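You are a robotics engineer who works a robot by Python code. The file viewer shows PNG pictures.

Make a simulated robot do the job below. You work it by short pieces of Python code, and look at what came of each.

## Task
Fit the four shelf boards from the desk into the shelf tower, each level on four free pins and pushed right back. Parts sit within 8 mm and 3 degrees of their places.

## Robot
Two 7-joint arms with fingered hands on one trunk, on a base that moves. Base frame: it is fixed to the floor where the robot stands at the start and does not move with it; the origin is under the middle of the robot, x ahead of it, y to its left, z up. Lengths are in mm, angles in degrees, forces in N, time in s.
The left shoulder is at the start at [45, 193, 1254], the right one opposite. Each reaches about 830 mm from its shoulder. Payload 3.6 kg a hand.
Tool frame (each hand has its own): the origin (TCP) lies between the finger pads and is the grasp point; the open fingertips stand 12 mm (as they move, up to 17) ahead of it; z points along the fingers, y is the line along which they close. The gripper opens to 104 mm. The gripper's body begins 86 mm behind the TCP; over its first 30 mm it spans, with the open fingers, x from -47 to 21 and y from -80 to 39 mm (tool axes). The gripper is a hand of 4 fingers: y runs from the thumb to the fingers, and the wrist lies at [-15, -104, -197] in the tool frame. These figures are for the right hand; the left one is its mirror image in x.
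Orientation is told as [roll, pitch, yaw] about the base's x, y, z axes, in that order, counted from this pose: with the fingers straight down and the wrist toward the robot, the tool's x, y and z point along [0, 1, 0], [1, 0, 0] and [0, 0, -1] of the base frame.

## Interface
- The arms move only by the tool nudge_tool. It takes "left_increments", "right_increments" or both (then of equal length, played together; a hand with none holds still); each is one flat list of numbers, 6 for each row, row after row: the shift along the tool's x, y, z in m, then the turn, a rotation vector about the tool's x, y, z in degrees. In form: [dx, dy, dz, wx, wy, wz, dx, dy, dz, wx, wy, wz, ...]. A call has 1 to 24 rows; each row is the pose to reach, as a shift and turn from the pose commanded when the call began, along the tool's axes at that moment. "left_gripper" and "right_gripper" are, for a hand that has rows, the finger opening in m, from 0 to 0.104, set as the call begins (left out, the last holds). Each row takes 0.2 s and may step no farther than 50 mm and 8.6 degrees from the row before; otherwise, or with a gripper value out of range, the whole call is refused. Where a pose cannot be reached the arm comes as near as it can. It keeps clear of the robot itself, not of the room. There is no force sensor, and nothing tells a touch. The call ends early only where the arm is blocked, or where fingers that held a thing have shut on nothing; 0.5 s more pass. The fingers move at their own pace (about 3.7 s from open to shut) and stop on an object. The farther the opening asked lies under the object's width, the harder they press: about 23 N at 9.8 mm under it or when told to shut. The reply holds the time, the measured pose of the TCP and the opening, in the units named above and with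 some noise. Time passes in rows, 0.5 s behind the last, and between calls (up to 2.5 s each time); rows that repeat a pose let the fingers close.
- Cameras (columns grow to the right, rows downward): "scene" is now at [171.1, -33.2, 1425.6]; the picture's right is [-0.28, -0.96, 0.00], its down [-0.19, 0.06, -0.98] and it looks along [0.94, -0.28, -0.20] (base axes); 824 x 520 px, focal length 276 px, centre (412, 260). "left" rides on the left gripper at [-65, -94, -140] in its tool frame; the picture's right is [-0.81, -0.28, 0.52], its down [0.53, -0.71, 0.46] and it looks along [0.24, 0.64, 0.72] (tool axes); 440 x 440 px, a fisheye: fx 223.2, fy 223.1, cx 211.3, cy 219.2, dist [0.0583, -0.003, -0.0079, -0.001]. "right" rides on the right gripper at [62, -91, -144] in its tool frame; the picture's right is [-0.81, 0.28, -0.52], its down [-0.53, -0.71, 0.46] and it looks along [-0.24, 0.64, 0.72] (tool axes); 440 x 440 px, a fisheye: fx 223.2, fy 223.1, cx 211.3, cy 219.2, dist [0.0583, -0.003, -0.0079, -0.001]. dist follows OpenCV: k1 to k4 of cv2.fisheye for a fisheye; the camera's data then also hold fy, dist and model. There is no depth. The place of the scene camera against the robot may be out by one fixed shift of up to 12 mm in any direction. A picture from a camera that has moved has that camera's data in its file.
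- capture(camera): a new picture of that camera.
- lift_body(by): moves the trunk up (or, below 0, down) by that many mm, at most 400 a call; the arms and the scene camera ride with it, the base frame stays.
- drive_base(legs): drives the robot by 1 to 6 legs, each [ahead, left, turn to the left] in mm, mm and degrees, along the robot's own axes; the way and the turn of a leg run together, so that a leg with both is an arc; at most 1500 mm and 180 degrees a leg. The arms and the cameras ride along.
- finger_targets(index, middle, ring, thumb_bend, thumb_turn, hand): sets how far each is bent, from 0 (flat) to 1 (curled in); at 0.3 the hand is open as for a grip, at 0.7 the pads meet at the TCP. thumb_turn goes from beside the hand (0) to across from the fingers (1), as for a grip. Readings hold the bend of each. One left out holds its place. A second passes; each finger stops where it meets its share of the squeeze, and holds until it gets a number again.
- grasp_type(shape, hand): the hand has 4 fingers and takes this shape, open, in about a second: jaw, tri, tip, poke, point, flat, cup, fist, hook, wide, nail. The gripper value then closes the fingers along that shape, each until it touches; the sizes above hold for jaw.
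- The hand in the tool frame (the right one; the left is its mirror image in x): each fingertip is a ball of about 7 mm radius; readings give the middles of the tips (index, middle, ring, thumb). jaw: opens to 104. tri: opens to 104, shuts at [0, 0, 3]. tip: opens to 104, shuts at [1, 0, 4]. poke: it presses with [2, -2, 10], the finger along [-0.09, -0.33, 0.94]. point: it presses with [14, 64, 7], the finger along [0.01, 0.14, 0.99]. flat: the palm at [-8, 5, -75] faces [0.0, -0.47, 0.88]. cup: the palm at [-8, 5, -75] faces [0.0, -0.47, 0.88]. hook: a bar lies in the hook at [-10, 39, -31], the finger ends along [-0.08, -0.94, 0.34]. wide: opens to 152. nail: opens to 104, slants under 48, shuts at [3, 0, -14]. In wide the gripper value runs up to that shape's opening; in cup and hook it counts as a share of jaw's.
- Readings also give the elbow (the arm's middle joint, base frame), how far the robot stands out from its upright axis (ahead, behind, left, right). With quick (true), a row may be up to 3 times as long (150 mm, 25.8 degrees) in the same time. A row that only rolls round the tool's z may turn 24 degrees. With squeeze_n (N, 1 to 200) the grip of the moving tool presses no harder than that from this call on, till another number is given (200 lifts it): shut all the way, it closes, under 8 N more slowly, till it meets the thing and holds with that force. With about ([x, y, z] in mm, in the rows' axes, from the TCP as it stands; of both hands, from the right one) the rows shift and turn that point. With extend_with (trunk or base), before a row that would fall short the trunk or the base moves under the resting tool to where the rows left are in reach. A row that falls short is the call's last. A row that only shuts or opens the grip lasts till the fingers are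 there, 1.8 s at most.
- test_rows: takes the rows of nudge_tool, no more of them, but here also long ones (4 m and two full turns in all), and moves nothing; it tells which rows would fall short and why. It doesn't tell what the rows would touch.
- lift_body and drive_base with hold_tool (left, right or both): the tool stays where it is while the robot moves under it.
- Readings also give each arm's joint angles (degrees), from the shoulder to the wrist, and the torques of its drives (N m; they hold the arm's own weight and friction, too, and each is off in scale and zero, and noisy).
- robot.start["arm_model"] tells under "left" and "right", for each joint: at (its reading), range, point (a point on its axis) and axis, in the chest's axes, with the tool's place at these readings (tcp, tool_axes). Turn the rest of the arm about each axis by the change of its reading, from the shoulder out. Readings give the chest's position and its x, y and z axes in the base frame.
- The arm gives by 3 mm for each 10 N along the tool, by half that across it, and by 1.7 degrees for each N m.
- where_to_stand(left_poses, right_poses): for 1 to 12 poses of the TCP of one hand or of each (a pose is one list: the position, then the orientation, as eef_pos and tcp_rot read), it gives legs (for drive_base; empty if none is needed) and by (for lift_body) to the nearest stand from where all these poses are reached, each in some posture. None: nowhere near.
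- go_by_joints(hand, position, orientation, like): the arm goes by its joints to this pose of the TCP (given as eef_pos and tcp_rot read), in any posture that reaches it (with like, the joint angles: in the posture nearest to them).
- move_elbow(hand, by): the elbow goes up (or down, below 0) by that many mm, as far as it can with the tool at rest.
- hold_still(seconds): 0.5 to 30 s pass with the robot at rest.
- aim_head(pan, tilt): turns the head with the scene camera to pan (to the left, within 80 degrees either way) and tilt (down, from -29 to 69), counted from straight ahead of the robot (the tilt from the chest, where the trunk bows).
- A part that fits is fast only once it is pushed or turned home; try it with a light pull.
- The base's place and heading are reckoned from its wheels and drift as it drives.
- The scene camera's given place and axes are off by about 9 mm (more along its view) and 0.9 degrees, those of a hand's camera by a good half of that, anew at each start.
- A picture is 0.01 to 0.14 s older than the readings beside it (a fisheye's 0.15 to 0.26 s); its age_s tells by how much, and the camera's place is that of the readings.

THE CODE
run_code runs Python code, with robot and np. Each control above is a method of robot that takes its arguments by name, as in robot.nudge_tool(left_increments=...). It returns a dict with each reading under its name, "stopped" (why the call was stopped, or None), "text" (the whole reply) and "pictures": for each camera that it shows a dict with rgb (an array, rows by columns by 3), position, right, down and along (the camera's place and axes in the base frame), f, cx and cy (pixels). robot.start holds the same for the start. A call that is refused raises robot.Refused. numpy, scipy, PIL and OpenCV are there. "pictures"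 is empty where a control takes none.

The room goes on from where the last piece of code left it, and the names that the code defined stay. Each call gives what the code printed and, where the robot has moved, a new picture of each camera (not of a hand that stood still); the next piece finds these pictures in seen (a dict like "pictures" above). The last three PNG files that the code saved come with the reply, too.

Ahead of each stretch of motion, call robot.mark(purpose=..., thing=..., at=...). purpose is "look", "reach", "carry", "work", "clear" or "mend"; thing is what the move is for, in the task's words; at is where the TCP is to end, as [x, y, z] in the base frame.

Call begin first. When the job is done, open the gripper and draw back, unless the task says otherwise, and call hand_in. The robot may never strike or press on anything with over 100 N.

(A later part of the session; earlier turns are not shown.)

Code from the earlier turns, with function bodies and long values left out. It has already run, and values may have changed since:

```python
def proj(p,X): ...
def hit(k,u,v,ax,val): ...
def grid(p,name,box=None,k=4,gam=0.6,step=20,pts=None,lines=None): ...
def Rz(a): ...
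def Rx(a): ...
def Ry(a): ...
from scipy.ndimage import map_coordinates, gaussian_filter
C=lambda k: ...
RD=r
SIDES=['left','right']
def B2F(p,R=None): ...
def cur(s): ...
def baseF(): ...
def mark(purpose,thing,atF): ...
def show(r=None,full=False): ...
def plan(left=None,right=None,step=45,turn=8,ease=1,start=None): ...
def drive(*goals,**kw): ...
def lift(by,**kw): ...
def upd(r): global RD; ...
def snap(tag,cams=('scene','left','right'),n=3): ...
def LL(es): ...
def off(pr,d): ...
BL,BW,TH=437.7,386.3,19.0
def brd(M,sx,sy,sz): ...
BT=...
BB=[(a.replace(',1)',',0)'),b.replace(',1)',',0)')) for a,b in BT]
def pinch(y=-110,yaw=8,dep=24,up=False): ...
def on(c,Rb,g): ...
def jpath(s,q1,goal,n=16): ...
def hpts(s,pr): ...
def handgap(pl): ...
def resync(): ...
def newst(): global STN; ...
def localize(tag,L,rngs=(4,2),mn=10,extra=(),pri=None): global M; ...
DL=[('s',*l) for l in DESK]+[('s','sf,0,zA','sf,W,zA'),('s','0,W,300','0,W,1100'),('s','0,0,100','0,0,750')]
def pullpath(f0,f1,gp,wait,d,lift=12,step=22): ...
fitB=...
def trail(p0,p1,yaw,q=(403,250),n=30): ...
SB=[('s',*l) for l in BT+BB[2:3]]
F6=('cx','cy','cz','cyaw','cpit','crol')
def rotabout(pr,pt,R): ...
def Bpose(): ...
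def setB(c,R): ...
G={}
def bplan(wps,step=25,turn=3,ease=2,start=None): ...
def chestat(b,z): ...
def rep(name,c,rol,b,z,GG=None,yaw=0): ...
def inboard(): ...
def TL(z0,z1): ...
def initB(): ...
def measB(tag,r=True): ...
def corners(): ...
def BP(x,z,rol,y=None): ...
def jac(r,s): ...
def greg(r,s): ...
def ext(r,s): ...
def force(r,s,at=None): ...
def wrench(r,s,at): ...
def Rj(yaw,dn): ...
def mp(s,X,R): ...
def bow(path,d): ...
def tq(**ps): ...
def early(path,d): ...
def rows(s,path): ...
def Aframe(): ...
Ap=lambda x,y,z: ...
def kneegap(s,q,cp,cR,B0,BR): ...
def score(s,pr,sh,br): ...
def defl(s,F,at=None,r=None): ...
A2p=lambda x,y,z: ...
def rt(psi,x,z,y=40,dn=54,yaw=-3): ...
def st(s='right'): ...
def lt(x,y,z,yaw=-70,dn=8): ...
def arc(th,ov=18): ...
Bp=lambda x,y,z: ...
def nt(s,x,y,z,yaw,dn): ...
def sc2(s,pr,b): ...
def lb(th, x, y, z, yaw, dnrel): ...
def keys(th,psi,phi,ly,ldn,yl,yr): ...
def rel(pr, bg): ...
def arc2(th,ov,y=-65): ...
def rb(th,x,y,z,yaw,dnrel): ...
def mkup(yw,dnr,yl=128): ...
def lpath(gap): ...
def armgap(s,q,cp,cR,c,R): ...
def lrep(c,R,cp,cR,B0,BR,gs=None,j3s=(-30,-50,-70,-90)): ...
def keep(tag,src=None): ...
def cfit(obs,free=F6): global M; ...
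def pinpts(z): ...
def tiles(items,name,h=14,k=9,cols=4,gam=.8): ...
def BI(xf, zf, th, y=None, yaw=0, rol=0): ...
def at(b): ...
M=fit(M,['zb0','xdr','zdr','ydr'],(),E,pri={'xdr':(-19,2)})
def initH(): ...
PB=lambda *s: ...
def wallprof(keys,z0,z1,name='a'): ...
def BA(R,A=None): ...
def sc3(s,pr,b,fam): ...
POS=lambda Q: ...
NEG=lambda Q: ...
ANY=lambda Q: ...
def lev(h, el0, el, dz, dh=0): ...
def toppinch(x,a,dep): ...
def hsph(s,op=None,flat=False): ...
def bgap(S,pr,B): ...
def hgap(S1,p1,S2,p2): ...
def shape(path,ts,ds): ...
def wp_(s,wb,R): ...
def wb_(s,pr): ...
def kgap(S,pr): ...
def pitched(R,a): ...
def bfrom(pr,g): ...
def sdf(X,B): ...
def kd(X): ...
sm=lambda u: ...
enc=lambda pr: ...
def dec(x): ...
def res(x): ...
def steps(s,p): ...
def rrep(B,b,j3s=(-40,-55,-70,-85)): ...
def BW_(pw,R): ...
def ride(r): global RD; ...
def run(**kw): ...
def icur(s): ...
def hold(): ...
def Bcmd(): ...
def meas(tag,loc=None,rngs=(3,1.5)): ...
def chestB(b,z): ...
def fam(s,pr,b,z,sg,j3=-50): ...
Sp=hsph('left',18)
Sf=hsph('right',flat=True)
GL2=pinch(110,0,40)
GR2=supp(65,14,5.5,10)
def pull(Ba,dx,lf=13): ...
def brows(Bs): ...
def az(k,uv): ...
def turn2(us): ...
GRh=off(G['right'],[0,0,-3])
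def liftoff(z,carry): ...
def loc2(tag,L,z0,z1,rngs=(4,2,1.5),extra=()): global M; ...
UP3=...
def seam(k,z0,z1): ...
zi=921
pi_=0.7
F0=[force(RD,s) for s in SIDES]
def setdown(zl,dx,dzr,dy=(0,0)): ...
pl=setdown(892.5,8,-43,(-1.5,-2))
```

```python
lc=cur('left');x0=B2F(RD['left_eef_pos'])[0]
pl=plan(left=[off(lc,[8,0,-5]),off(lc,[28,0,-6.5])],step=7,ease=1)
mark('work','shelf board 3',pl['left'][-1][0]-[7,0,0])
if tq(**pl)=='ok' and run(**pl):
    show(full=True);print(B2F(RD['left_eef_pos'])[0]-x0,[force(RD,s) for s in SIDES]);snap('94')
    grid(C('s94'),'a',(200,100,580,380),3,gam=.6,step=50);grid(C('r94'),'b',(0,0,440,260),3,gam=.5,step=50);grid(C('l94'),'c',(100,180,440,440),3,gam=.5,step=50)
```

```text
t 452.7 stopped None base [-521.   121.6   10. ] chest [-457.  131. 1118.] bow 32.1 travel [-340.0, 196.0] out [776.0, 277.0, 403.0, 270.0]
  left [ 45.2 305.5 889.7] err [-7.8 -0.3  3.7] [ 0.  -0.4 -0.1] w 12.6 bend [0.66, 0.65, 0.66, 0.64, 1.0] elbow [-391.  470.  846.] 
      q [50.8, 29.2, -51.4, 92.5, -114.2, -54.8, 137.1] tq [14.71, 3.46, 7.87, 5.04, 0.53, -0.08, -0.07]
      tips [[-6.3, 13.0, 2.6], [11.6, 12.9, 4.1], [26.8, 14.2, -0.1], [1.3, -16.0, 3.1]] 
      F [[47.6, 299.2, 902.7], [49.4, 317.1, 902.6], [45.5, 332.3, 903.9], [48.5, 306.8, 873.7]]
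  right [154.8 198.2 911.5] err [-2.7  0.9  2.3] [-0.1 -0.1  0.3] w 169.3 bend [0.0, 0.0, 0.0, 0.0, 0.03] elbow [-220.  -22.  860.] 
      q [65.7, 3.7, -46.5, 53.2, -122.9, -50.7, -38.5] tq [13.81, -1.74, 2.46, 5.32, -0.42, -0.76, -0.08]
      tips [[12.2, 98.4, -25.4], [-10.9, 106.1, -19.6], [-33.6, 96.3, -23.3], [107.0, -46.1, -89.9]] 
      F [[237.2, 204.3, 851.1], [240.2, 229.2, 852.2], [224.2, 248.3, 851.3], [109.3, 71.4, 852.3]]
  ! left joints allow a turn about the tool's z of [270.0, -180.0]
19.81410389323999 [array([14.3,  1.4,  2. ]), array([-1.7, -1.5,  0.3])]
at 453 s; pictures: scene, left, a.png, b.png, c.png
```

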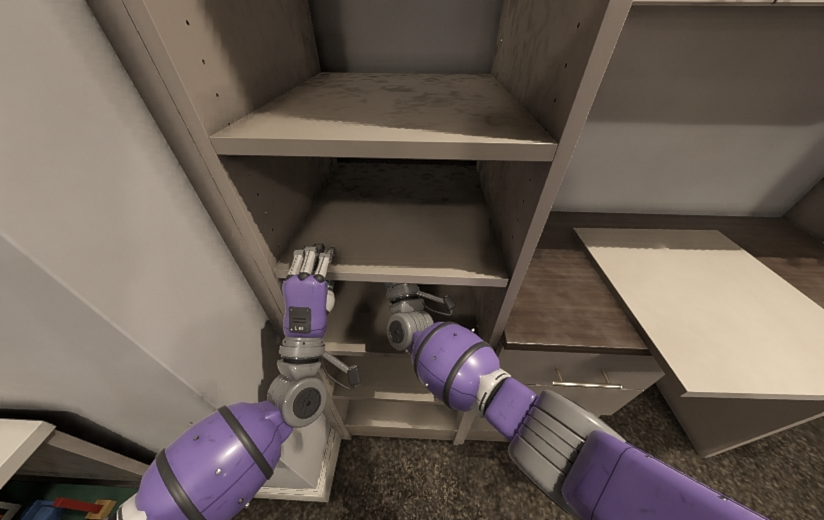

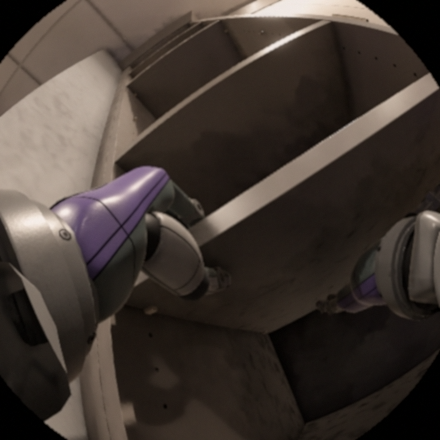

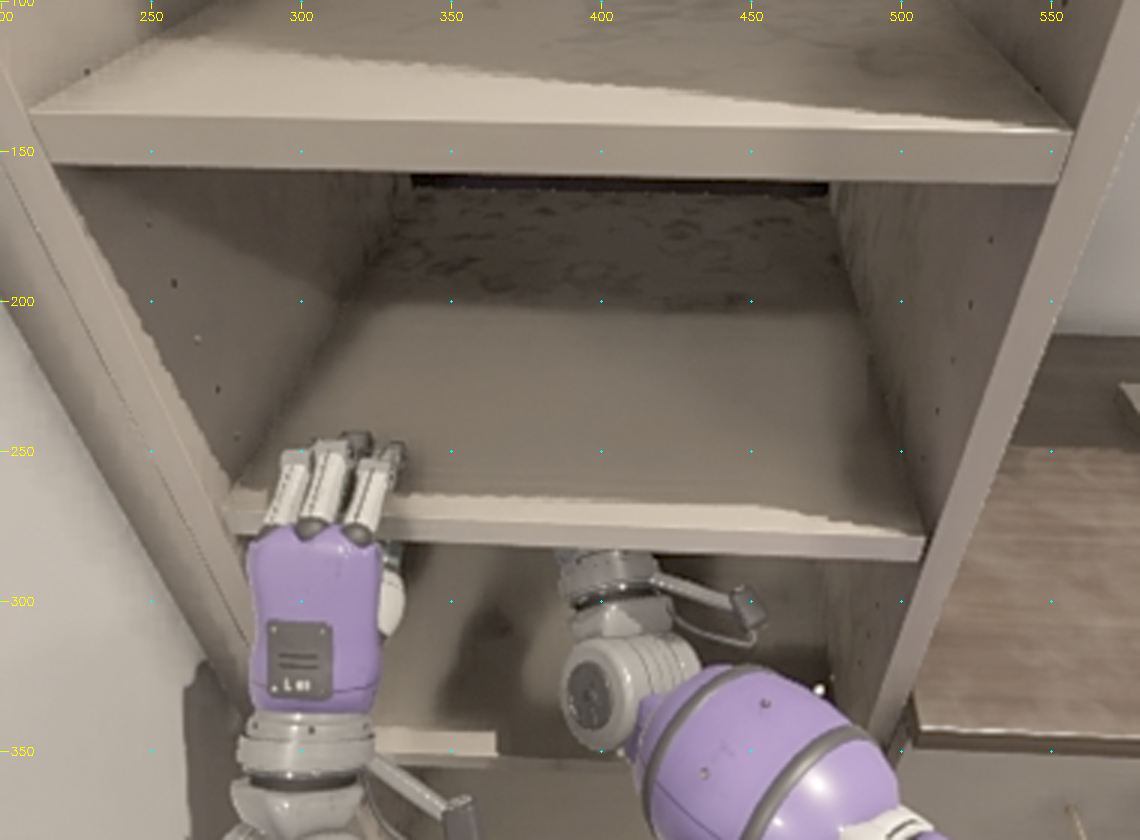

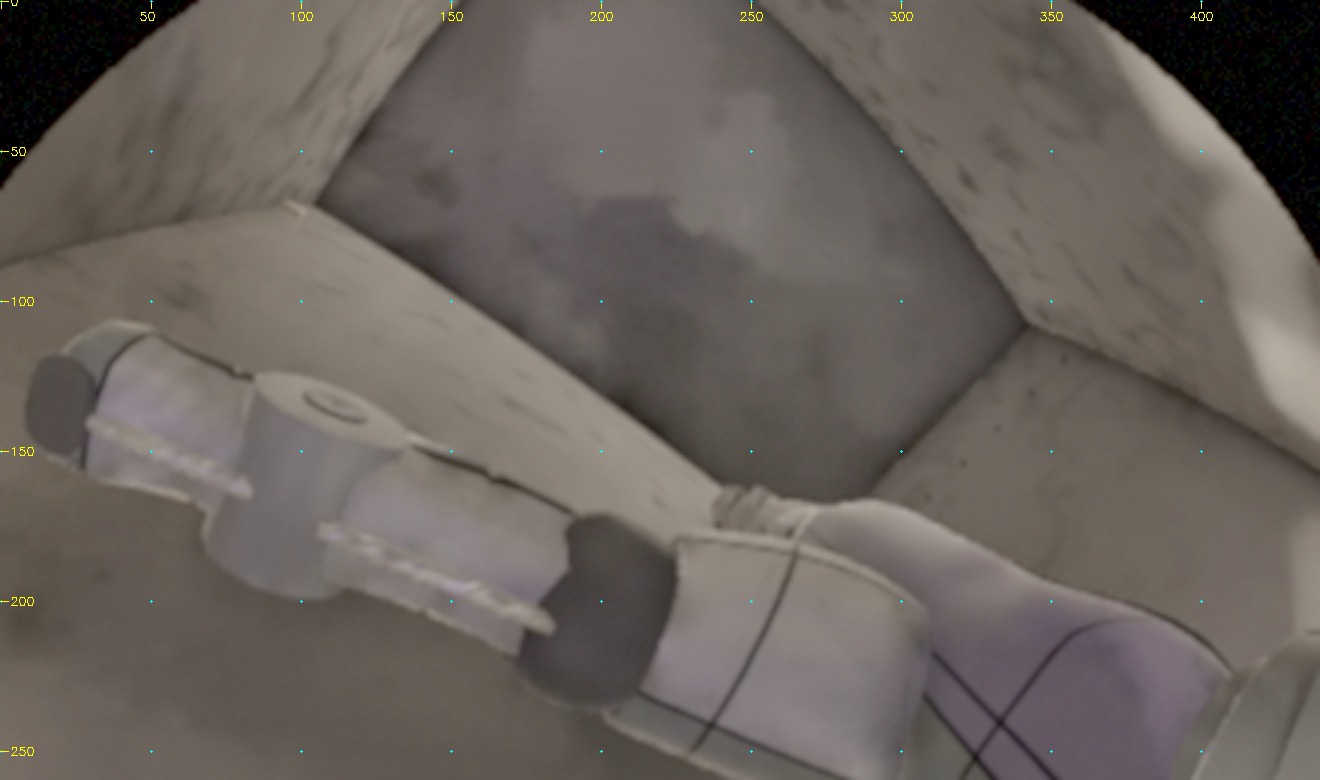

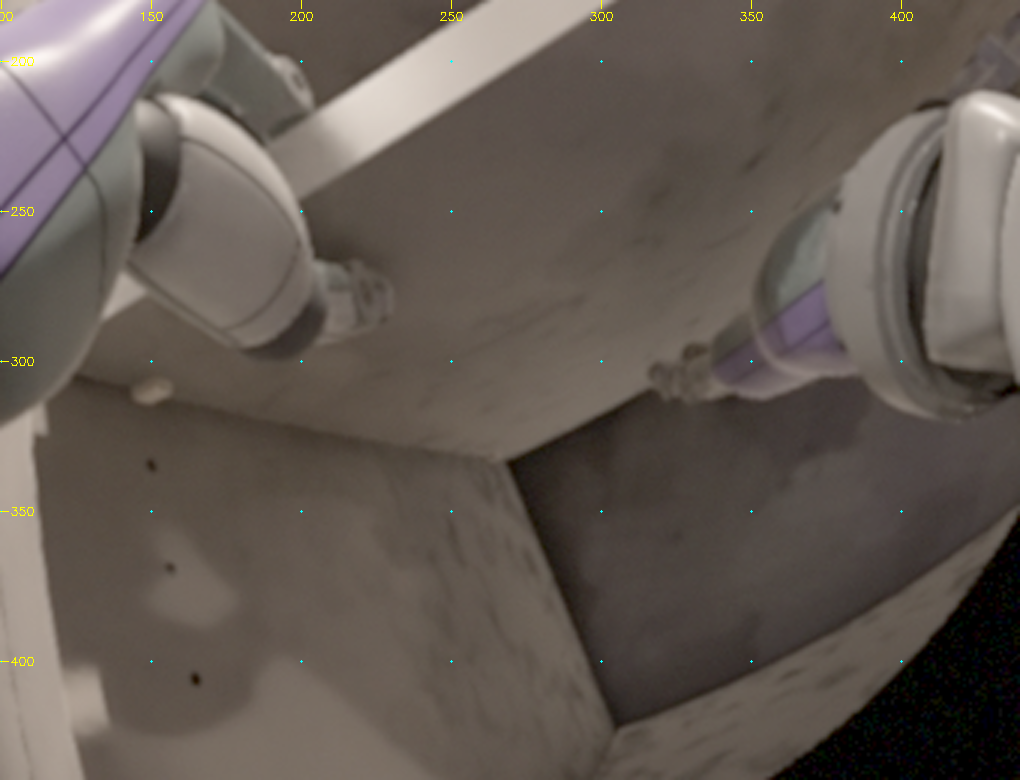

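```python
l0=(B2F(RD['left_eef_pos'])+[1,0,-1.5],cur('left')[1]);rc=cur('right')
Ba=(np.array([111,-464.5,761.]),Rz(1.2));BD=np.array([-680,-412,10.])
gp=on(*Ba,GL2);v=Ba[1]@np.r_[GL2[0][:2],0];d=v*(-160-Ba[0][0])/v[0];Bb=(Ba[0]+d,Ba[1]);wait0=off(on(*Bb,GR2),[-40,-d[1]-60,-22]);print(Bb[0],wait0[0],gp[0])
pl=plan(left=[off(l0,[-95,-10,0])],right=[(rc[0]+[-215,-12,0],wait0[1])],step=30)
mark('clear','shelf board 3',pl['left'][-1][0])
run(left=[l0]*4,lg=44);print(RD['t'],RD['left_width'])
pl=plan(left=[off(l0,[-95,-10,0])],right=[(rc[0]+[-215,-12,0],wait0[1])],step=30);hg=[hgap(hsph('left',44),a,Sf,w) for a,w in zip(pl['left'],pl['right'])];print(hg,tq(**pl))
if RD['left_width']>35 and min(hg)>8 and tq(**pl)=='ok' and run(**pl):
    show();snap('95')
```

```text
[-160.    -305.548  761.   ] [-240.763 -525.212  792.401] [ -70.114 -358.27   770.5  ]
453.9 40.4
[51, 40, 31, 22, 16, 12, 10, 12, 13] ok
t 456.3 stopped None base [-520.9  121.6   10. ] chest [-456.  133. 1118.] bow 32.2 travel [-340.0, 196.0] out [563.0, 276.0, 437.0, 300.0]
  left [-49.9 296.8 888.9] err [-1.1  1.3  0.7] [ 0.  -0.   0.1] w 43.7 bend [0.53, 0.53, 0.53, 0.54, 1.0] elbow [-461.  496.  845.] 
      q [37.4, 36.9, -52.0, 109.4, -115.2, -59.4, 129.4] tq [7.45, 5.05, 4.18, 5.57, -0.56, -0.53, 0.02]
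  right [-57.5 185.  909.3] err [ 0.  -0.3  0.1] [-0.  -0.2 -0.2] w 169.2 bend [0.0, 0.0, 0.0, 0.0, 0.03] elbow [-377.  -90.  797.] 
      q [32.3, 11.2, -48.6, 98.1, -123.2, -52.0, -62.0] tq [5.87, -1.81, 0.86, 6.05, -0.69, -0.46, -0.03]
  ! left joints allow a turn about the tool's z of [150.0, -180.0]
  ! right joints allow a turn about the tool's z of [140.0, -10.0]
at 456 s; pictures: scene, right, left
```

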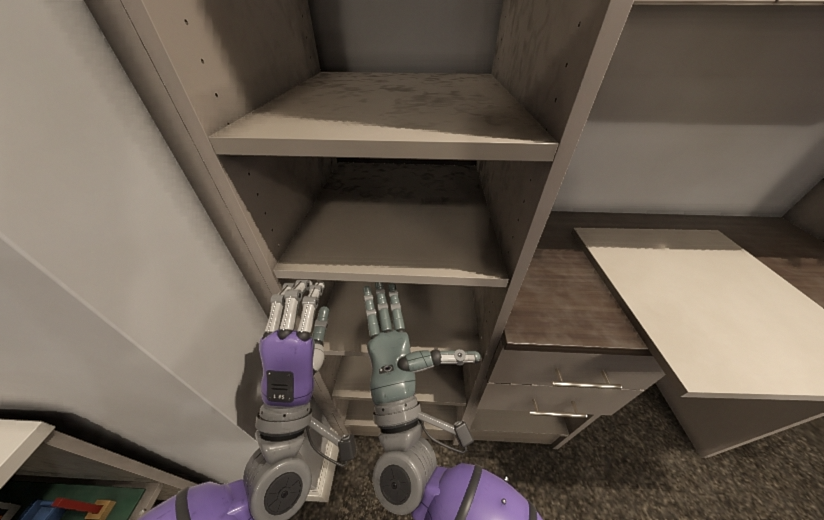

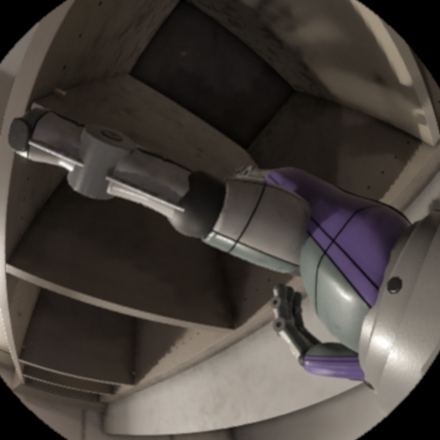

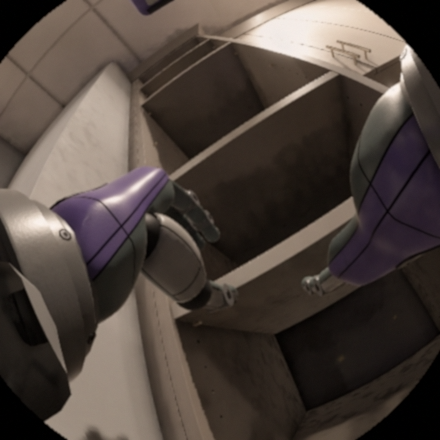

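```python
mark('reach','shelf board 4',gp[0])
if drive([-697,30,10],[-697,-412,10]):
    newst();snap('96',cams=('scene',));E=localize('96',DL[:6],rngs=(6,3,2))
    setB(Ba[0]-[0,0,1.5],Ba[1]);E=fitB('96',SB,rngs=(4,2,1.5));Ba=(np.array([M['cx'],M['cy'],761.]),Rz(M['cyaw']))
    gR=min(bgap(Sf,off(cur('right'),[0,0,-z]),Ba) for z in range(0,125,5));print(gR)
    if gR>15 and lift(-118):
        show(full=True);newst();snap('97');E=localize('97',DL[:6],rngs=(4,2))
        setB(*Ba);E=fitB('97',SB+[('l',*BB[2]),('l',*BT[2])],free=('cx','cy','cz','cyaw'),rngs=(3,2,1.5))
```

```text
yaw27=-8.94±0.13; ox27=427.17±1.20; oy27=-94.53±0.66 rms 0.16
cx=111.37±0.47; cy=-464.92±0.52; cyaw=1.20±0.17 rms 0.21
33
t 463.9 stopped None base [-697.  -412.4    9.7] chest [-609. -399. 1007.] bow 38.2 travel [-222.0, 314.0] out [563.0, 295.0, 441.0, 300.0]
  left [-226.6 -238.6  771.6] err [0. 0. 0.] [0. 0. 0.] w 43.7 bend [0.53, 0.53, 0.53, 0.54, 1.0] elbow [-630.  -29.  736.] 
      q [40.4, 37.9, -52.7, 111.4, -117.2, -61.3, 128.7] tq [6.83, 4.76, 3.78, 6.05, -0.61, -0.61, 0.03]
      tips [[-6.0, 29.1, 4.1], [10.6, 29.1, 4.5], [27.2, 29.9, 0.1], [-0.3, -29.7, 2.9]] 
      F [[-222.7, -244.7, 800.7], [-222.0, -228.1, 800.7], [-226.1, -211.4, 801.5], [-223.6, -238.9, 741.9]]
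  right [-235.6 -348.2  793. ] err [0. 0. 0.] [0. 0. 0.] w 169.3 bend [0.0, 0.0, 0.0, 0.0, 0.03] elbow [-553. -623.  683.] 
      q [34.7, 11.5, -48.6, 100.0, -126.1, -52.7, -61.6] tq [5.12, -2.02, 0.55, 6.23, -0.69, -0.44, -0.06]
      tips [[12.4, 99.5, -27.9], [-10.9, 106.1, -19.6], [-33.6, 96.3, -23.3], [107.0, -46.1, -89.9]] 
      F [[-153.6, -339.2, 729.6], [-150.7, -314.3, 734.7], [-166.7, -295.1, 734.9], [-281.9, -471.6, 727.5]]
yaw28=-8.87±0.13; ox28=427.31±1.20; oy28=-94.30±0.70 rms 0.24
cx=108.65±0.43; cy=-465.23±0.47; cz=761.75±0.26; cyaw=1.15±0.16 rms 0.13
at 464 s; pictures: scene, right, left
```

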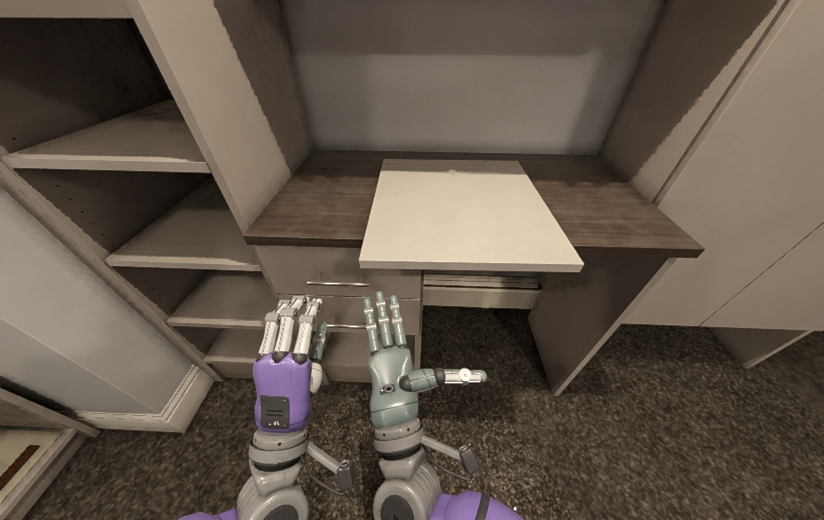

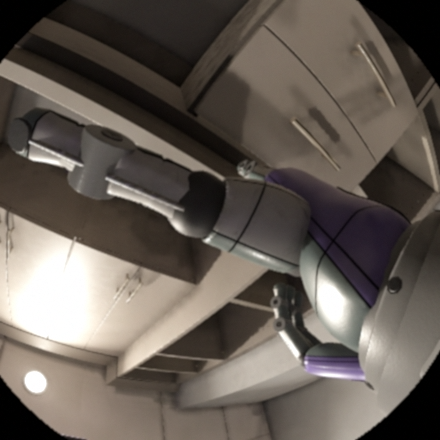

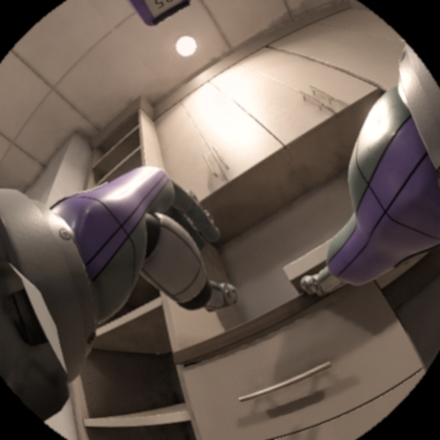

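```python
Ba=(np.array([110,-465,761.5]),Rz(1.15));gp=on(*Ba,GL2);dx=-174-Ba[0][0]
v=Ba[1]@np.r_[GL2[0][:2],0];d=v*dx/v[0];Bb=(Ba[0]+d,Ba[1]);wait0=off(on(*Bb,GR2),[-30,-d[1]-55,-22])
pl=plan(left=[off(gp,[-125,75,0]),off(gp,[-65,4,0]),gp],right=[off(wait0,[0,10,0]),wait0],step=30,ease=1)
n=len(pl['left']);r_=plan(right=[wait0],step=36,ease=1)['right'];pl['right']=r_+[wait0]*(n-len(r_))
hg=[hgap(hsph('left',44),a,Sf,w) for a,w in zip(pl['left'],pl['right'])];print(hg)
if min(hg)>10 and tq(**pl)=='ok' and run(**pl):
    TQ0=RD;run(left=[gp],lg=0);show();print(force(RD,'left')-force(TQ0,'left'))
    if 7<RD['left_width']<18:
        pl,Bb=pull(Ba,dx);hg=[hgap(Sp,a,Sf,w) for a,w in zip(pl['left'],pl['right'])];print(Bb[0],hg,steps('right',pl['right']))
        if tq(**pl)=='ok' and min(hg)>10:
            mark('carry','shelf board 4',on([223,194,M['z4']+3],np.eye(3),GL2)[0])
            run(**pl);show(full=True);snap('98',cams=('scene',))
            setB(Bb[0]+[0,0,5],Bb[1]@Ry(1.3));E=fitB('98',SB,rngs=(8,4,2));E=fitB('98',SB,free=F6,rngs=(2,1.5),pri=PB(5,5,4,2,1,1));inboard();corners()
            grid(C('s98'),'a',(100,120,640,520),2,gam=.7,step=50,lines=LL(BT))
```

```text
[16, 24, 36, 44, 51, 51, 52, 47, 46]
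t 468.5 stopped None base [-697.5 -411.9    9.7] chest [-610. -398. 1007.] bow 38.2 travel [-222.0, 314.0] out [641.0, 295.0, 280.0, 451.0]
  left [ -72.2 -360.3  771.3] err [-1.2 -1.7  0.3] [ 0.1 -0.  -0.3] w 11.5 bend [0.64, 0.64, 0.65, 0.65, 1.0] elbow [-493. -169.  716.] 
      q [62.1, 6.8, -56.1, 76.8, -117.0, -56.8, 127.1] tq [9.78, -1.34, 3.23, 4.65, 0.07, -0.24, -0.04]
  right [-243.8 -521.3  791.6] err [ 1.  -0.6 -1.3] [-0.1  0.   0.2] w 169.3 bend [0.0, 0.0, 0.0, 0.0, 0.03] elbow [-578. -774.  744.] 
      q [22.4, 38.8, -38.0, 113.7, -121.1, -58.6, -47.2] tq [2.74, 4.77, 2.7, 5.89, -0.53, -0.56, -0.1]
  ! left joints allow a turn about the tool's z of [130.0, -50.0]
[ 0.2  1.4 -3.4]
[-174.   -298.09  761.5 ] [40, 37, 40, 44, 43, 46, 55, 58, 60, 58, 61, 55, 55, 60, 67, 71] (np.float64(27.2), np.float64(0.0))
t 472.2 stopped None base [-697.5 -411.9    9.7] chest [-610. -398. 1006.] bow 38.3 travel [-222.0, 314.0] out [594.0, 294.0, 512.0, 262.0]
  left [-353.  -190.4  782.7] err [ 2.1  1.3 -1.3] [-0.   0.3 -0.1] w 8.8 bend [0.68, 0.67, 0.68, 0.63, 1.0] elbow [-715.   29.  804.] 
      q [19.4, 55.9, -51.0, 127.2, -121.9, -75.4, 127.0] tq [4.28, 8.49, 5.44, 10.59, -2.76, -2.47, 0.08]
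      tips [[-5.7, 10.4, 4.2], [10.7, 10.7, 4.2], [26.2, 10.1, -0.1], [-0.1, -19.2, 3.9]] 
      F [[-348.4, -196.0, 793.0], [-348.7, -179.6, 793.3], [-353.3, -164.2, 792.8], [-349.5, -190.5, 763.4]]
  right [-213.9 -300.2  801.7] err [ 0.9 -1.4 -1.2] [ 0.  -0.1  0. ] w 169.3 bend [0.0, 0.0, 0.0, 0.0, 0.03] elbow [-535. -576.  681.] 
      q [40.1, 3.4, -49.1, 92.6, -126.1, -50.9, -63.3] tq [5.34, -3.64, 0.83, 6.8, -0.54, -0.24, -0.11]
      tips [[12.4, 99.5, -27.9], [-10.9, 106.1, -19.6], [-33.6, 96.3, -23.3], [107.0, -46.1, -89.9]] 
      F [[-132.1, -290.9, 738.0], [-129.2, -265.9, 743.1], [-145.3, -246.8, 743.5], [-260.0, -423.6, 736.2]]
  ! left joints allow a turn about the tool's z of [80.0, -90.0]
  ! right joints allow a turn about the tool's z of [140.0, -60.0]
cx=-173.48±0.21; cy=-297.56±0.35; cyaw=0.98±0.10 rms 0.25
cx=-172.99±0.34; cy=-297.59±0.52; cz=765.17±0.60; cyaw=1.00±0.12; cpit=1.16±0.15; crol=0.06±0.31 rms 0.12
left [[-174.2, 104.6, 24.2], [-174.2, 121.0, 24.5], [-178.5, 136.5, 23.9], [-174.5, 110.2, -5.4]]
right [[41.6, 6.0, -26.4], [44.7, 30.9, -21.2], [29.0, 50.3, -21.2], [-88.6, -124.5, -30.7]]
hn [[-5.7, 41.9, 67.4], [10.7, 42.2, 67.3], [26.2, 39.6, 63.7], [-0.1, 15.6, 81.0]] cam [-322.5   47.   -77.8] wrist [-376.1  124.9  -90.1]
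gaps rear L/R 490.6 -486.9 front L/R 498.2 -494.5 | rear X [42.4 49.1] front X [-395.1 -388.4] | bottom z RL,RR,FL,FR [760.9 760.5 769.8 769.4]
at 472 s; pictures: scene, right, left, a.png
```

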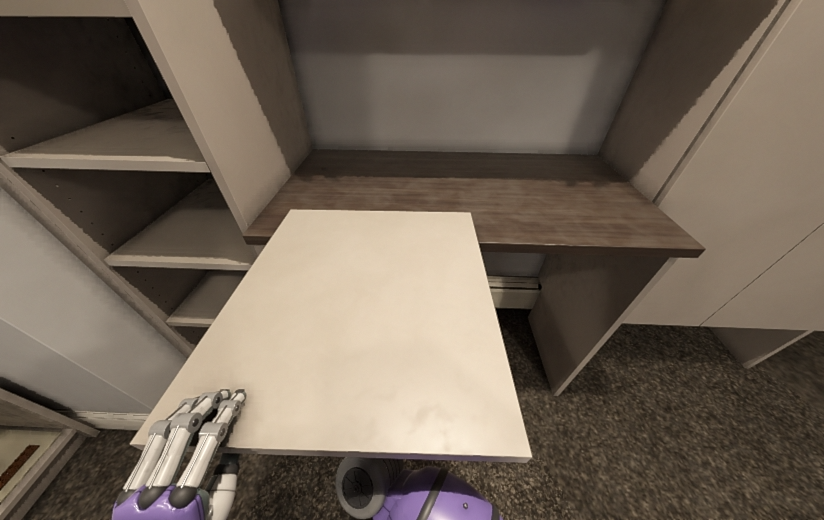

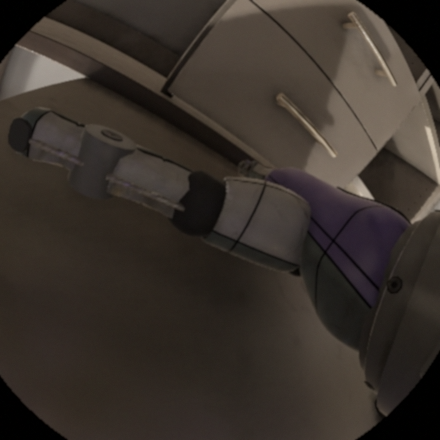

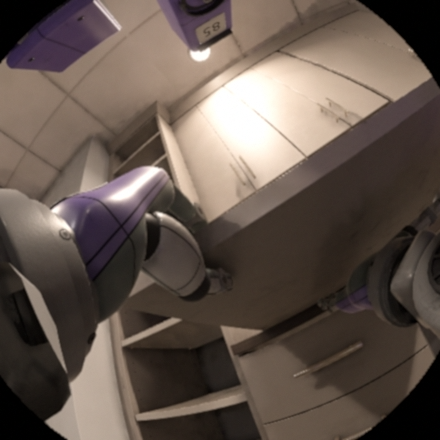

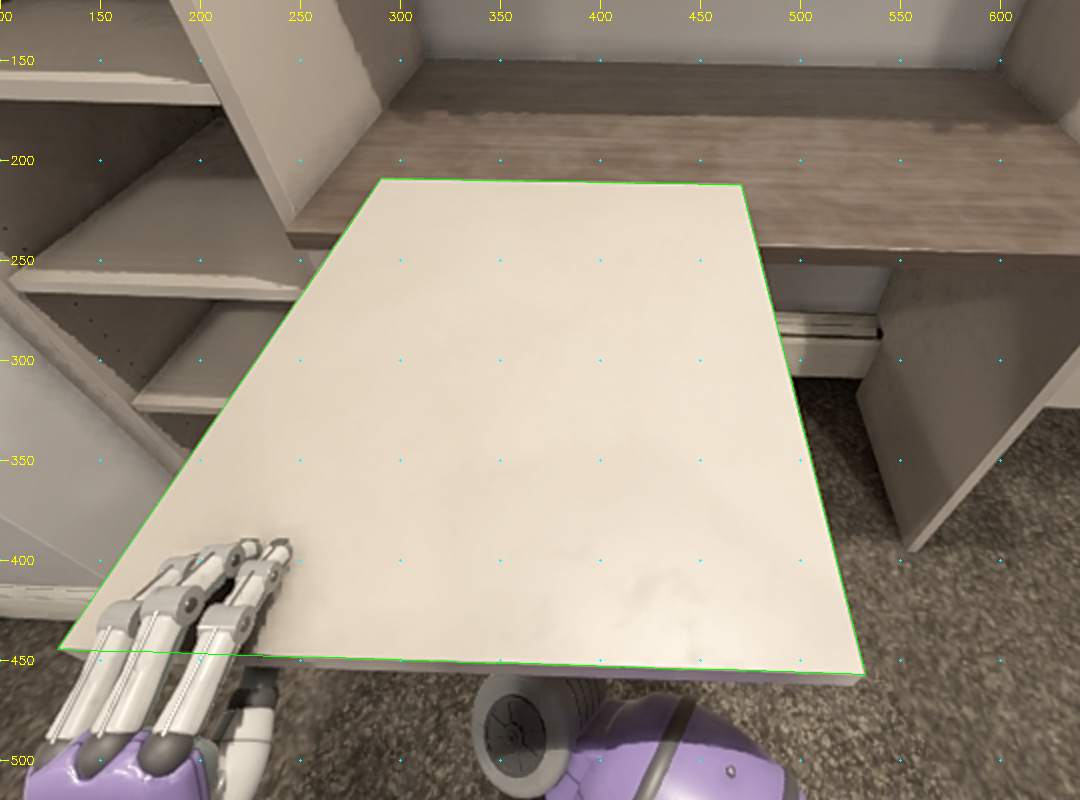

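```python
GRh=rotabout(off(GRh,[0,0,3]),np.array([35,30,0.]),Rx(.7))
b=baseF();pl=liftoff(790.,(np.array([b[0]+548,b[1]+72,812.]),Rz(2)));print(len(pl['left']))
if tq(**pl)=='ok' and run(**pl):
    show();E=meas('99',rngs=(6,3,1.5));print(force(RD,'left'),force(RD,'right',Bpose()[0]));hold()
for lat in (72,30):
  for dist,z in ((548,1125),(600,1200),(640,1290),(665,1385),(720,1385),(770,1385),(790,1352)):
    B=(np.array([dist,lat,z]),np.eye(3));print(lat,dist,z,[fam('left',on(*B,G['left']),[0,0,10],1315,-1,j)[1] for j in(-35,-55)],[fam('right',on(*B,G['right']),[0,0,10],1315,-1,j)[1] for j in (-30,-50)])
```

```text
13
t 475.3 stopped None base [-697.5 -411.9    9.7] chest [-609. -398. 1006.] bow 38.3 travel [-222.0, 314.0] out [614.0, 294.0, 482.0, 286.0]
  left [-331.8 -236.1  822.6] err [0.6 0.5 0.6] [0.2 0.3 0.2] w 9.2 bend [0.65, 0.65, 0.66, 0.64, 1.0] elbow [-706.    0.  768.] 
      q [23.6, 47.7, -51.8, 133.2, -120.0, -65.3, 116.5] tq [2.38, 5.9, 2.35, 6.65, -0.69, -0.44, 0.14]
  right [-185.5 -337.   868.7] err [ 2.   1.5 -4.6] [0.1 1.4 0.2] w 168.5 bend [0.0, 0.0, 0.0, 0.0, 0.0] elbow [-535. -605.  681.] 
      q [38.4, 8.1, -40.5, 111.4, -110.0, -33.9, -79.8] tq [15.92, -5.95, 3.46, 15.22, -3.39, -1.23, -0.59]
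  ! left joints allow a turn about the tool's z of [60.0, -100.0]
  ! right joints allow a turn about the tool's z of [170.0, -140.0]
cx=-148.32±0.41; cy=-339.73±0.65; cz=807.03±0.44; cyaw=2.07±0.14; cpit=1.99±0.12; crol=-0.96±0.30 rms 0.18
left [[-175.7, 105.2, 24.7], [-175.2, 121.9, 24.8], [-178.7, 136.9, 23.7], [-176.2, 109.8, -4.6]]
right [[42.0, 8.7, -4.4], [47.8, 33.6, -5.4], [32.7, 53.1, -5.0], [-85.5, -123.6, -8.3]]
hn [[-4.5, 44.9, 66.5], [12.2, 44.8, 66.8], [27.2, 41.9, 64.0], [-0.5, 18.3, 78.9]] cam [-322.1   51.1  -86.3] wrist [-373.9  130.2  -98.8]
gaps rear L/R 528.5 -524.8 front L/R 544.3 -540.6 | rear X [63.2 77.3] front X [-374.  -359.8] | bottom z RL,RR,FL,FR [796.2 802.7 811.4 817.9]
[-1.1 -0.   0.2] [ 1.2 -1.9 21.2]
72 548 1125 [[2, 37, -35, 124, -125, -49, 132], [16, 48, -54, 124, -112, -64, 123]] [[22, -2, -30, 96, -131, -28, -60], [34, 13, -50, 96, -102, -47, -75]]
72 600 1200 [[15, 36, -34, 129, -103, -40, 115], [30, 47, -53, 129, -94, -57, 111]] [[34, -1, -30, 97, -102, -24, -84], [47, 14, -50, 97, -83, -45, -86]]
72 640 1290 [[33, 35, -34, 133, -71, -38, 89], [50, 48, -56, 133, -70, -56, 98]] [[48, 0, -29, 97, -70, -26, -110], [61, 15, -50, 97, -64, -45, -96]]
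72 665 1385 [[53, 35, -36, 133, -43, -45, 71], [68, 47, -54, 133, -47, -57, 87]] [[63, 1, -29, 94, -47, -31, -128], [75, 15, -50, 94, -47, -46, -105]]
72 720 1385 [[57, 29, -36, 120, -47, -38, 75], [73, 42, -57, 120, -50, -52, 92]] [[70, 2, -30, 79, -57, -26, -112], [80, 13, -50, 79, -53, -39, -95]]
72 770 1385 [[61, 24, -35, 108, -52, -31, 79], [74, 35, -55, 108, -54, -45, 96]] [[78, 0, -29, 61, -76, -20, -89], [85, 9, -50, 61, -65, -32, -80]]
72 790 1352 [[57, 20, -34, 102, -65, -27, 90], [72, 33, -56, 102, -63, -44, 104]] [[78, -2, -29, 52, -100, -20, -64], [85, 6, -51, 52, -79, -31, -64]]
30 548 1125 [[-1, 26, -34, 123, -134, -43, 133], [16, 40, -56, 123, -114, -61, 117]] [[20, 5, -30, 102, -124, -29, -62], [34, 21, -51, 102, -98, -49, -74]]
30 600 1200 [[13, 24, -34, 129, -108, -33, 110], [30, 39, -55, 129, -95, -55, 104]] [[33, 7, -30, 103, -94, -25, -85], [47, 23, -51, 103, -80, -47, -83]]
30 640 1290 [[31, 24, -36, 132, -71, -35, 79], [49, 39, -57, 132, -70, -56, 89]] [[48, 9, -30, 102, -63, -27, -110], [59, 23, -49, 102, -61, -45, -95]]
30 665 1385 [[50, 21, -34, 132, -42, -42, 57], [66, 36, -54, 132, -48, -58, 78]] [[63, 9, -30, 99, -41, -33, -126], [74, 23, -50, 99, -44, -46, -104]]
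30 720 1385 [[55, 18, -34, 120, -46, -37, 63], [70, 33, -55, 120, -50, -53, 84]] [[69, 8, -30, 85, -49, -26, -114], [79, 20, -51, 85, -50, -39, -94]]
30 770 1385 [[59, 15, -35, 108, -52, -32, 72], [74, 29, -55, 108, -54, -48, 90]] [[76, 6, -30, 68, -66, -19, -95], [83, 15, -49, 68, -61, -30, -82]]
30 790 1352 [[57, 14, -36, 102, -66, -29, 84], [69, 26, -54, 102, -63, -44, 96]] [[76, 5, -30, 59, -90, -19, -70], [82, 13, -50, 59, -75, -29, -67]]
at 475 s; pictures: scene, right, left
```

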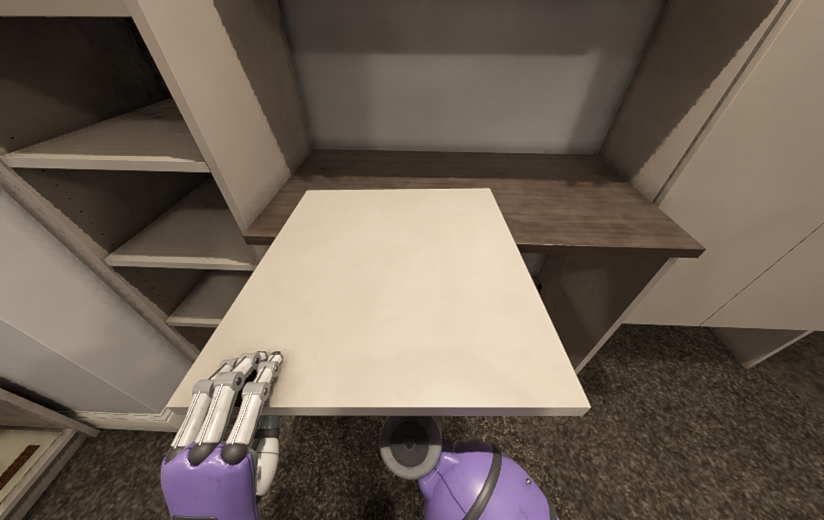

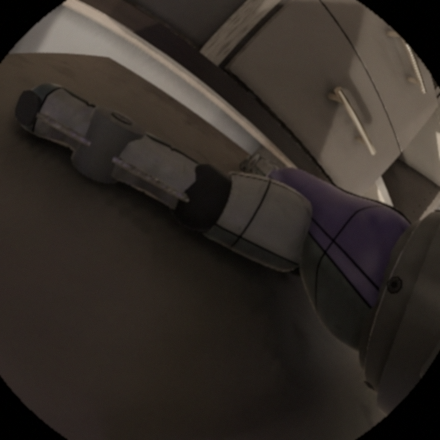

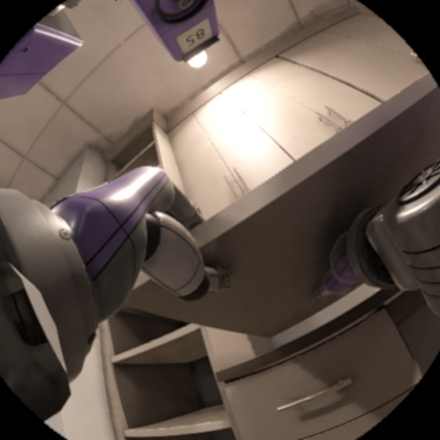

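```python
b=baseF()
if drive([-840,-320,b[2]],[-938,119,b[2]]) and lift(308):
    upd(robot.aim_head(pan=-8,tilt=16));show()
    UP4=[('s','0,0,1430','0,0,1595'),('s','D,0,1430','D,0,1595'),('s','D,W,1430','D,W,1595'),('s','0,-t,1430','0,-t,1750'),('s','0,0,1630','0,0,1800')]
    newst();snap('100',cams=('scene',));E=loc2('100',UP4[:3]+UP4[4:]+[('s','0,0,1200','0,0,1420')],1250,1650)
    setB(*Bcmd());fitB('100',SB[:4],free=F6,rngs=(4,2,1.5),pri=PB(5,5,5,1.5,1.5,1.5));inboard();corners();print(C('s100')['position'],C('s100')['along'],baseF())
    grid(C('s100'),'a',(150,0,700,520),2,gam=.7,step=50,lines=LL(BT)+LL([l[1:] for l in UP4]),pts=pinpts(M['z4']));wallprof(['s100'],1250,1595,'b');tiles([('s100',X) for X in pinpts(M['z4'])],'c')
```

```text
t 486.9 stopped None base [-935.4  119.6    9.9] chest [-946.  116. 1310.] bow 8.6 travel [-530.0, 6.0] out [614.0, 260.0, 468.0, 281.0]
  left [-573.1  294.7 1132.2] err [-1.2 -0.3  2.5] [ 0.  -0.   0.1] w 9.4 bend [0.65, 0.65, 0.67, 0.64, 1.0] elbow [-974.  509. 1068.] 
      q [10.1, 44.0, -51.1, 123.1, -108.5, -60.1, 119.6] tq [5.82, 6.38, 4.2, 6.7, -0.77, -0.63, -0.01]
  right [-426.8  191.7 1176.4] err [ 0.3 -0.4  0.5] [0.1 0.  0.1] w 168.6 bend [0.0, 0.0, 0.0, 0.0, 0.0] elbow [-782.  -70. 1015.] 
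      q [24.6, 7.3, -40.4, 93.6, -107.7, -35.3, -70.9] tq [20.62, -5.24, 5.31, 15.47, -3.3, -1.9, -0.71]
yaw29=-9.73±0.18; ox29=391.89±2.21; oy29=-80.64±0.71 rms 0.68
s100 D,0,1430 | D,0,1595 30 -1.14 0.1
s100 D,W,1430 | D,W,1595 26 1.52 0.07
s100 0,W+19,1250 | 0,W+19,1650 24 -0.58 0.01
cx=-354.53±0.77; cy=178.60±0.56; cz=1114.52±0.66; cyaw=3.06±0.19; cpit=1.97±0.14; crol=-0.84±0.32 rms 0.11
left [[-176.1, 102.7, 25.4], [-177.0, 120.3, 26.7], [-181.9, 135.5, 26.0], [-177.2, 109.4, -3.1]]
right [[41.5, 5.5, -4.1], [46.4, 29.9, -4.5], [32.1, 49.9, -5.0], [-86.1, -126.8, -7.5]]
hn [[-6.6, 44.0, 67.2], [11.0, 44.2, 65.6], [26.0, 41.0, 61.3], [-0.4, 17.8, 78.9]] cam [-323.6   51.5  -83.6] wrist [-374.9  130.9  -96. ]
gaps rear L/R 6.5 -2.6 front L/R 29.9 -25.9 | rear X [-146.5 -125.7] front X [-583.3 -562.6] | bottom z RL,RR,FL,FR [1104.2 1109.8 1119.2 1124.9]
[-778.967  107.174 1474.043] [ 0.958  0.052 -0.281] [-899.827   98.198   10.729]
at 487 s; pictures: scene, right, left, a.png, b.png, c.png
```

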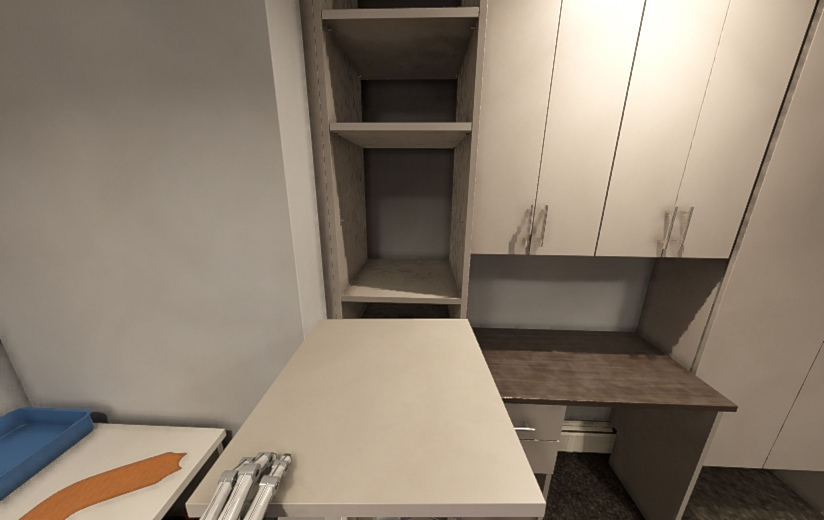

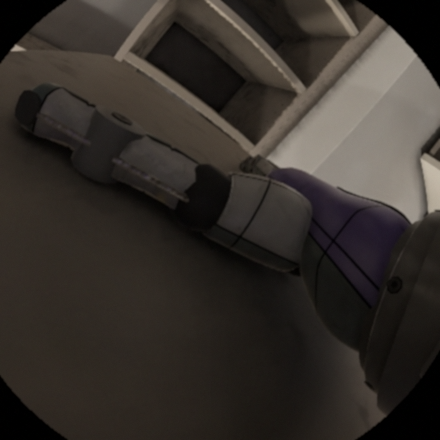

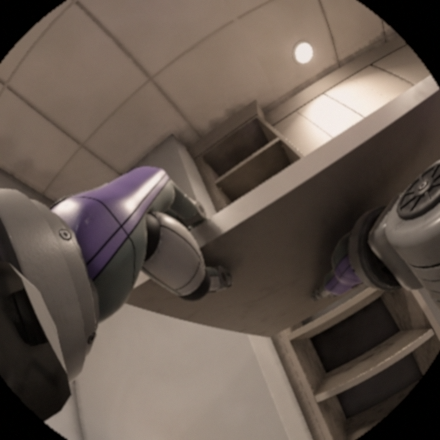

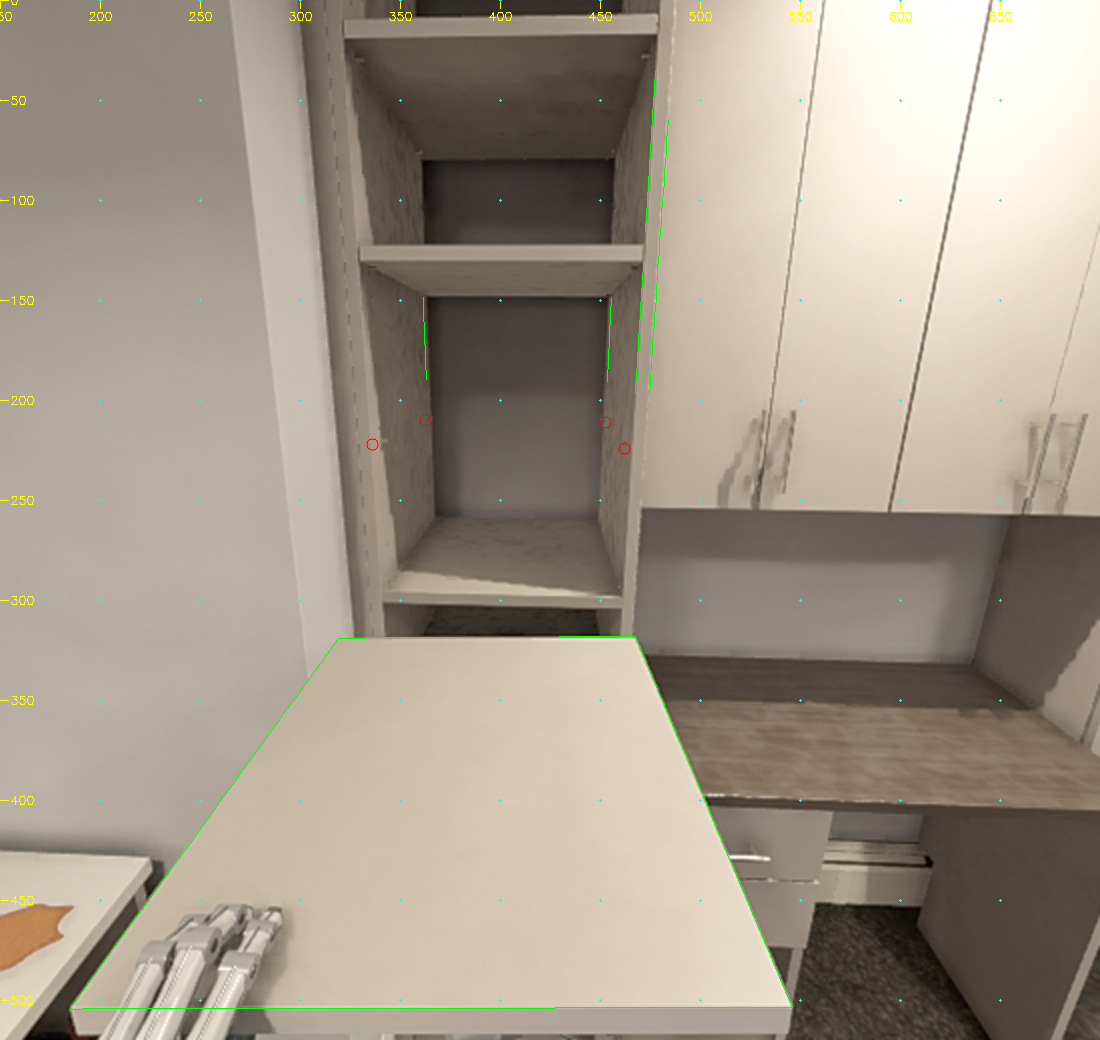

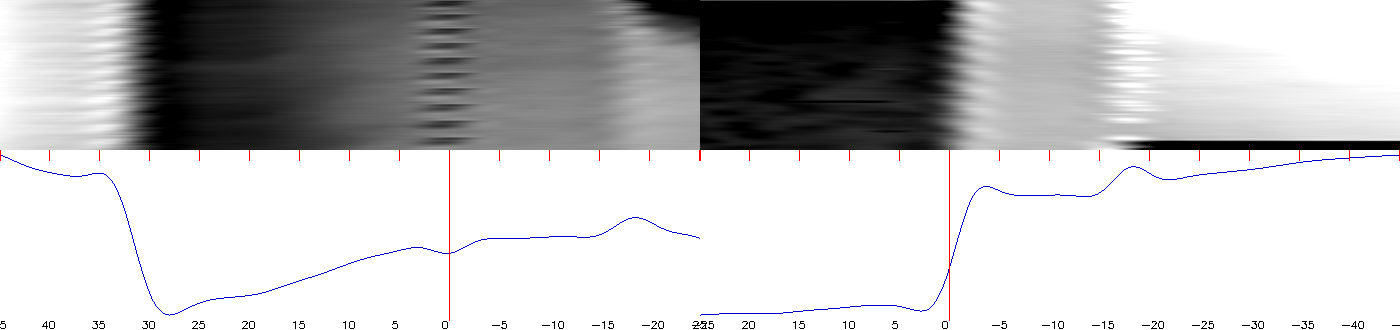

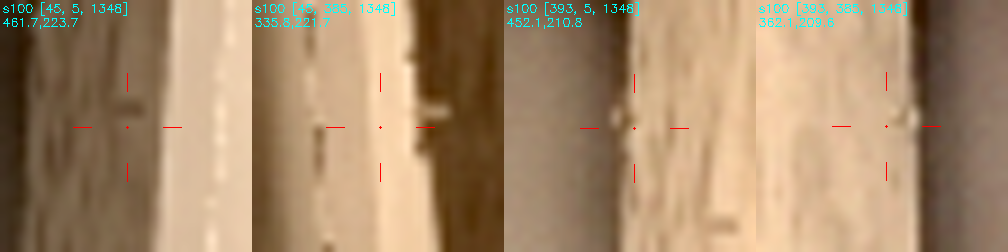

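```python
from scipy.ndimage import gaussian_filter1d
def _seam(k,z0,z1,n=24):
    q=C(k);g=np.asarray(q['rgb'],float).mean(2);ys=M['W']+19+np.linspace(-14,14,141);zs=np.linspace(z0,z1,150);Y,Z=np.meshgrid(ys,zs);U=proj(q,np.c_[np.zeros(Y.size),Y.ravel(),Z.ravel()])
    v=gaussian_filter1d(map_coordinates(g,[U[:,1],U[:,0]],order=3).reshape(Y.shape).mean(0),3);s=v[:-30]+v[30:]-2*v[15:-15];y=ys[15:-15][20+np.argmax(s[20:-20])]
    return (k,f'0,W+19,{z0}',f'0,W+19,{z1}',proj(q,np.c_[np.zeros(n),np.full(n,y),np.linspace(z0,z1,n)]))
for k in ('yaw','ox','oy'): M[k+'29']=M[k+'26']
L4=UP4[:3]+UP4[4:]+[('s','0,0,1120','0,0,1420'),('s','D,0,1120','D,0,1420'),('s','D,W,1120','D,W,1420'),('s','xd,-200,zd','xd,-900,zd'),DL[1]]
E=loc2('100',L4,1150,1750)
setB(*Bcmd());fitB('100',SB[:4],free=F6,rngs=(4,2,1.5),pri=PB(5,5,5,1.5,1.5,1.5));inboard();corners();print(C('s100')['position'],baseF())
wallprof(['s100'],1250,1595,'b');tiles([('s100',X) for X in np.r_[pinpts(M['z4']),pinpts(1600)]],'c')
print([hit(C('s100'),*uv,0,x) for uv,x in(((461.7,221.7),45),((341.3,220),45),((450.4,209.8),392.6),((364.7,208.8),392.6),((400,296.7),3),((400,130.5),3))])
```

```text
yaw29=-8.91±0.07; ox29=429.34±1.06; oy29=-92.90±0.42 rms 0.17
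s100 D,0,1430 | D,0,1595 30 -0.29 0.11
s100 xd,-200,zd | xd,-900,zd 30 0.29 0.11
s100 0,W+19,1150 | 0,W+19,1750 24 0.4 0.01
cx=-390.85±0.77; cy=189.93±0.57; cz=1114.52±0.66; cyaw=2.24±0.19; cpit=1.97±0.14; crol=-0.84±0.32 rms 0.11
left [[-176.1, 102.7, 25.4], [-177.0, 120.3, 26.7], [-181.9, 135.5, 26.0], [-177.2, 109.4, -3.1]]
right [[41.5, 5.5, -4.1], [46.4, 29.9, -4.5], [32.1, 49.9, -5.0], [-86.1, -126.8, -7.5]]
hn [[-6.6, 44.0, 67.2], [11.0, 44.2, 65.6], [26.0, 41.0, 61.3], [-0.4, 17.8, 78.9]] cam [-323.6   51.5  -83.6] wrist [-374.9  130.9  -96. ]
gaps rear L/R -1.8 5.5 front L/R 15.3 -11.6 | rear X [-179.9 -164.6] front X [-617.  -601.8] | bottom z RL,RR,FL,FR [1104.2 1109.8 1119.2 1124.9]
[-816.254  124.557 1474.043] [-937.23   117.302    9.913]
[array([  45. ,    5.7, 1348.1]), array([  45. ,  383.3, 1348.3]), array([ 392.6,    9.1, 1347.9]), array([ 392.6,  381.3, 1347.9]), array([   3. ,  195.3, 1109.4]), array([   3. ,  192.9, 1600.7])]
at 487 s; pictures: b.png, c.png
```

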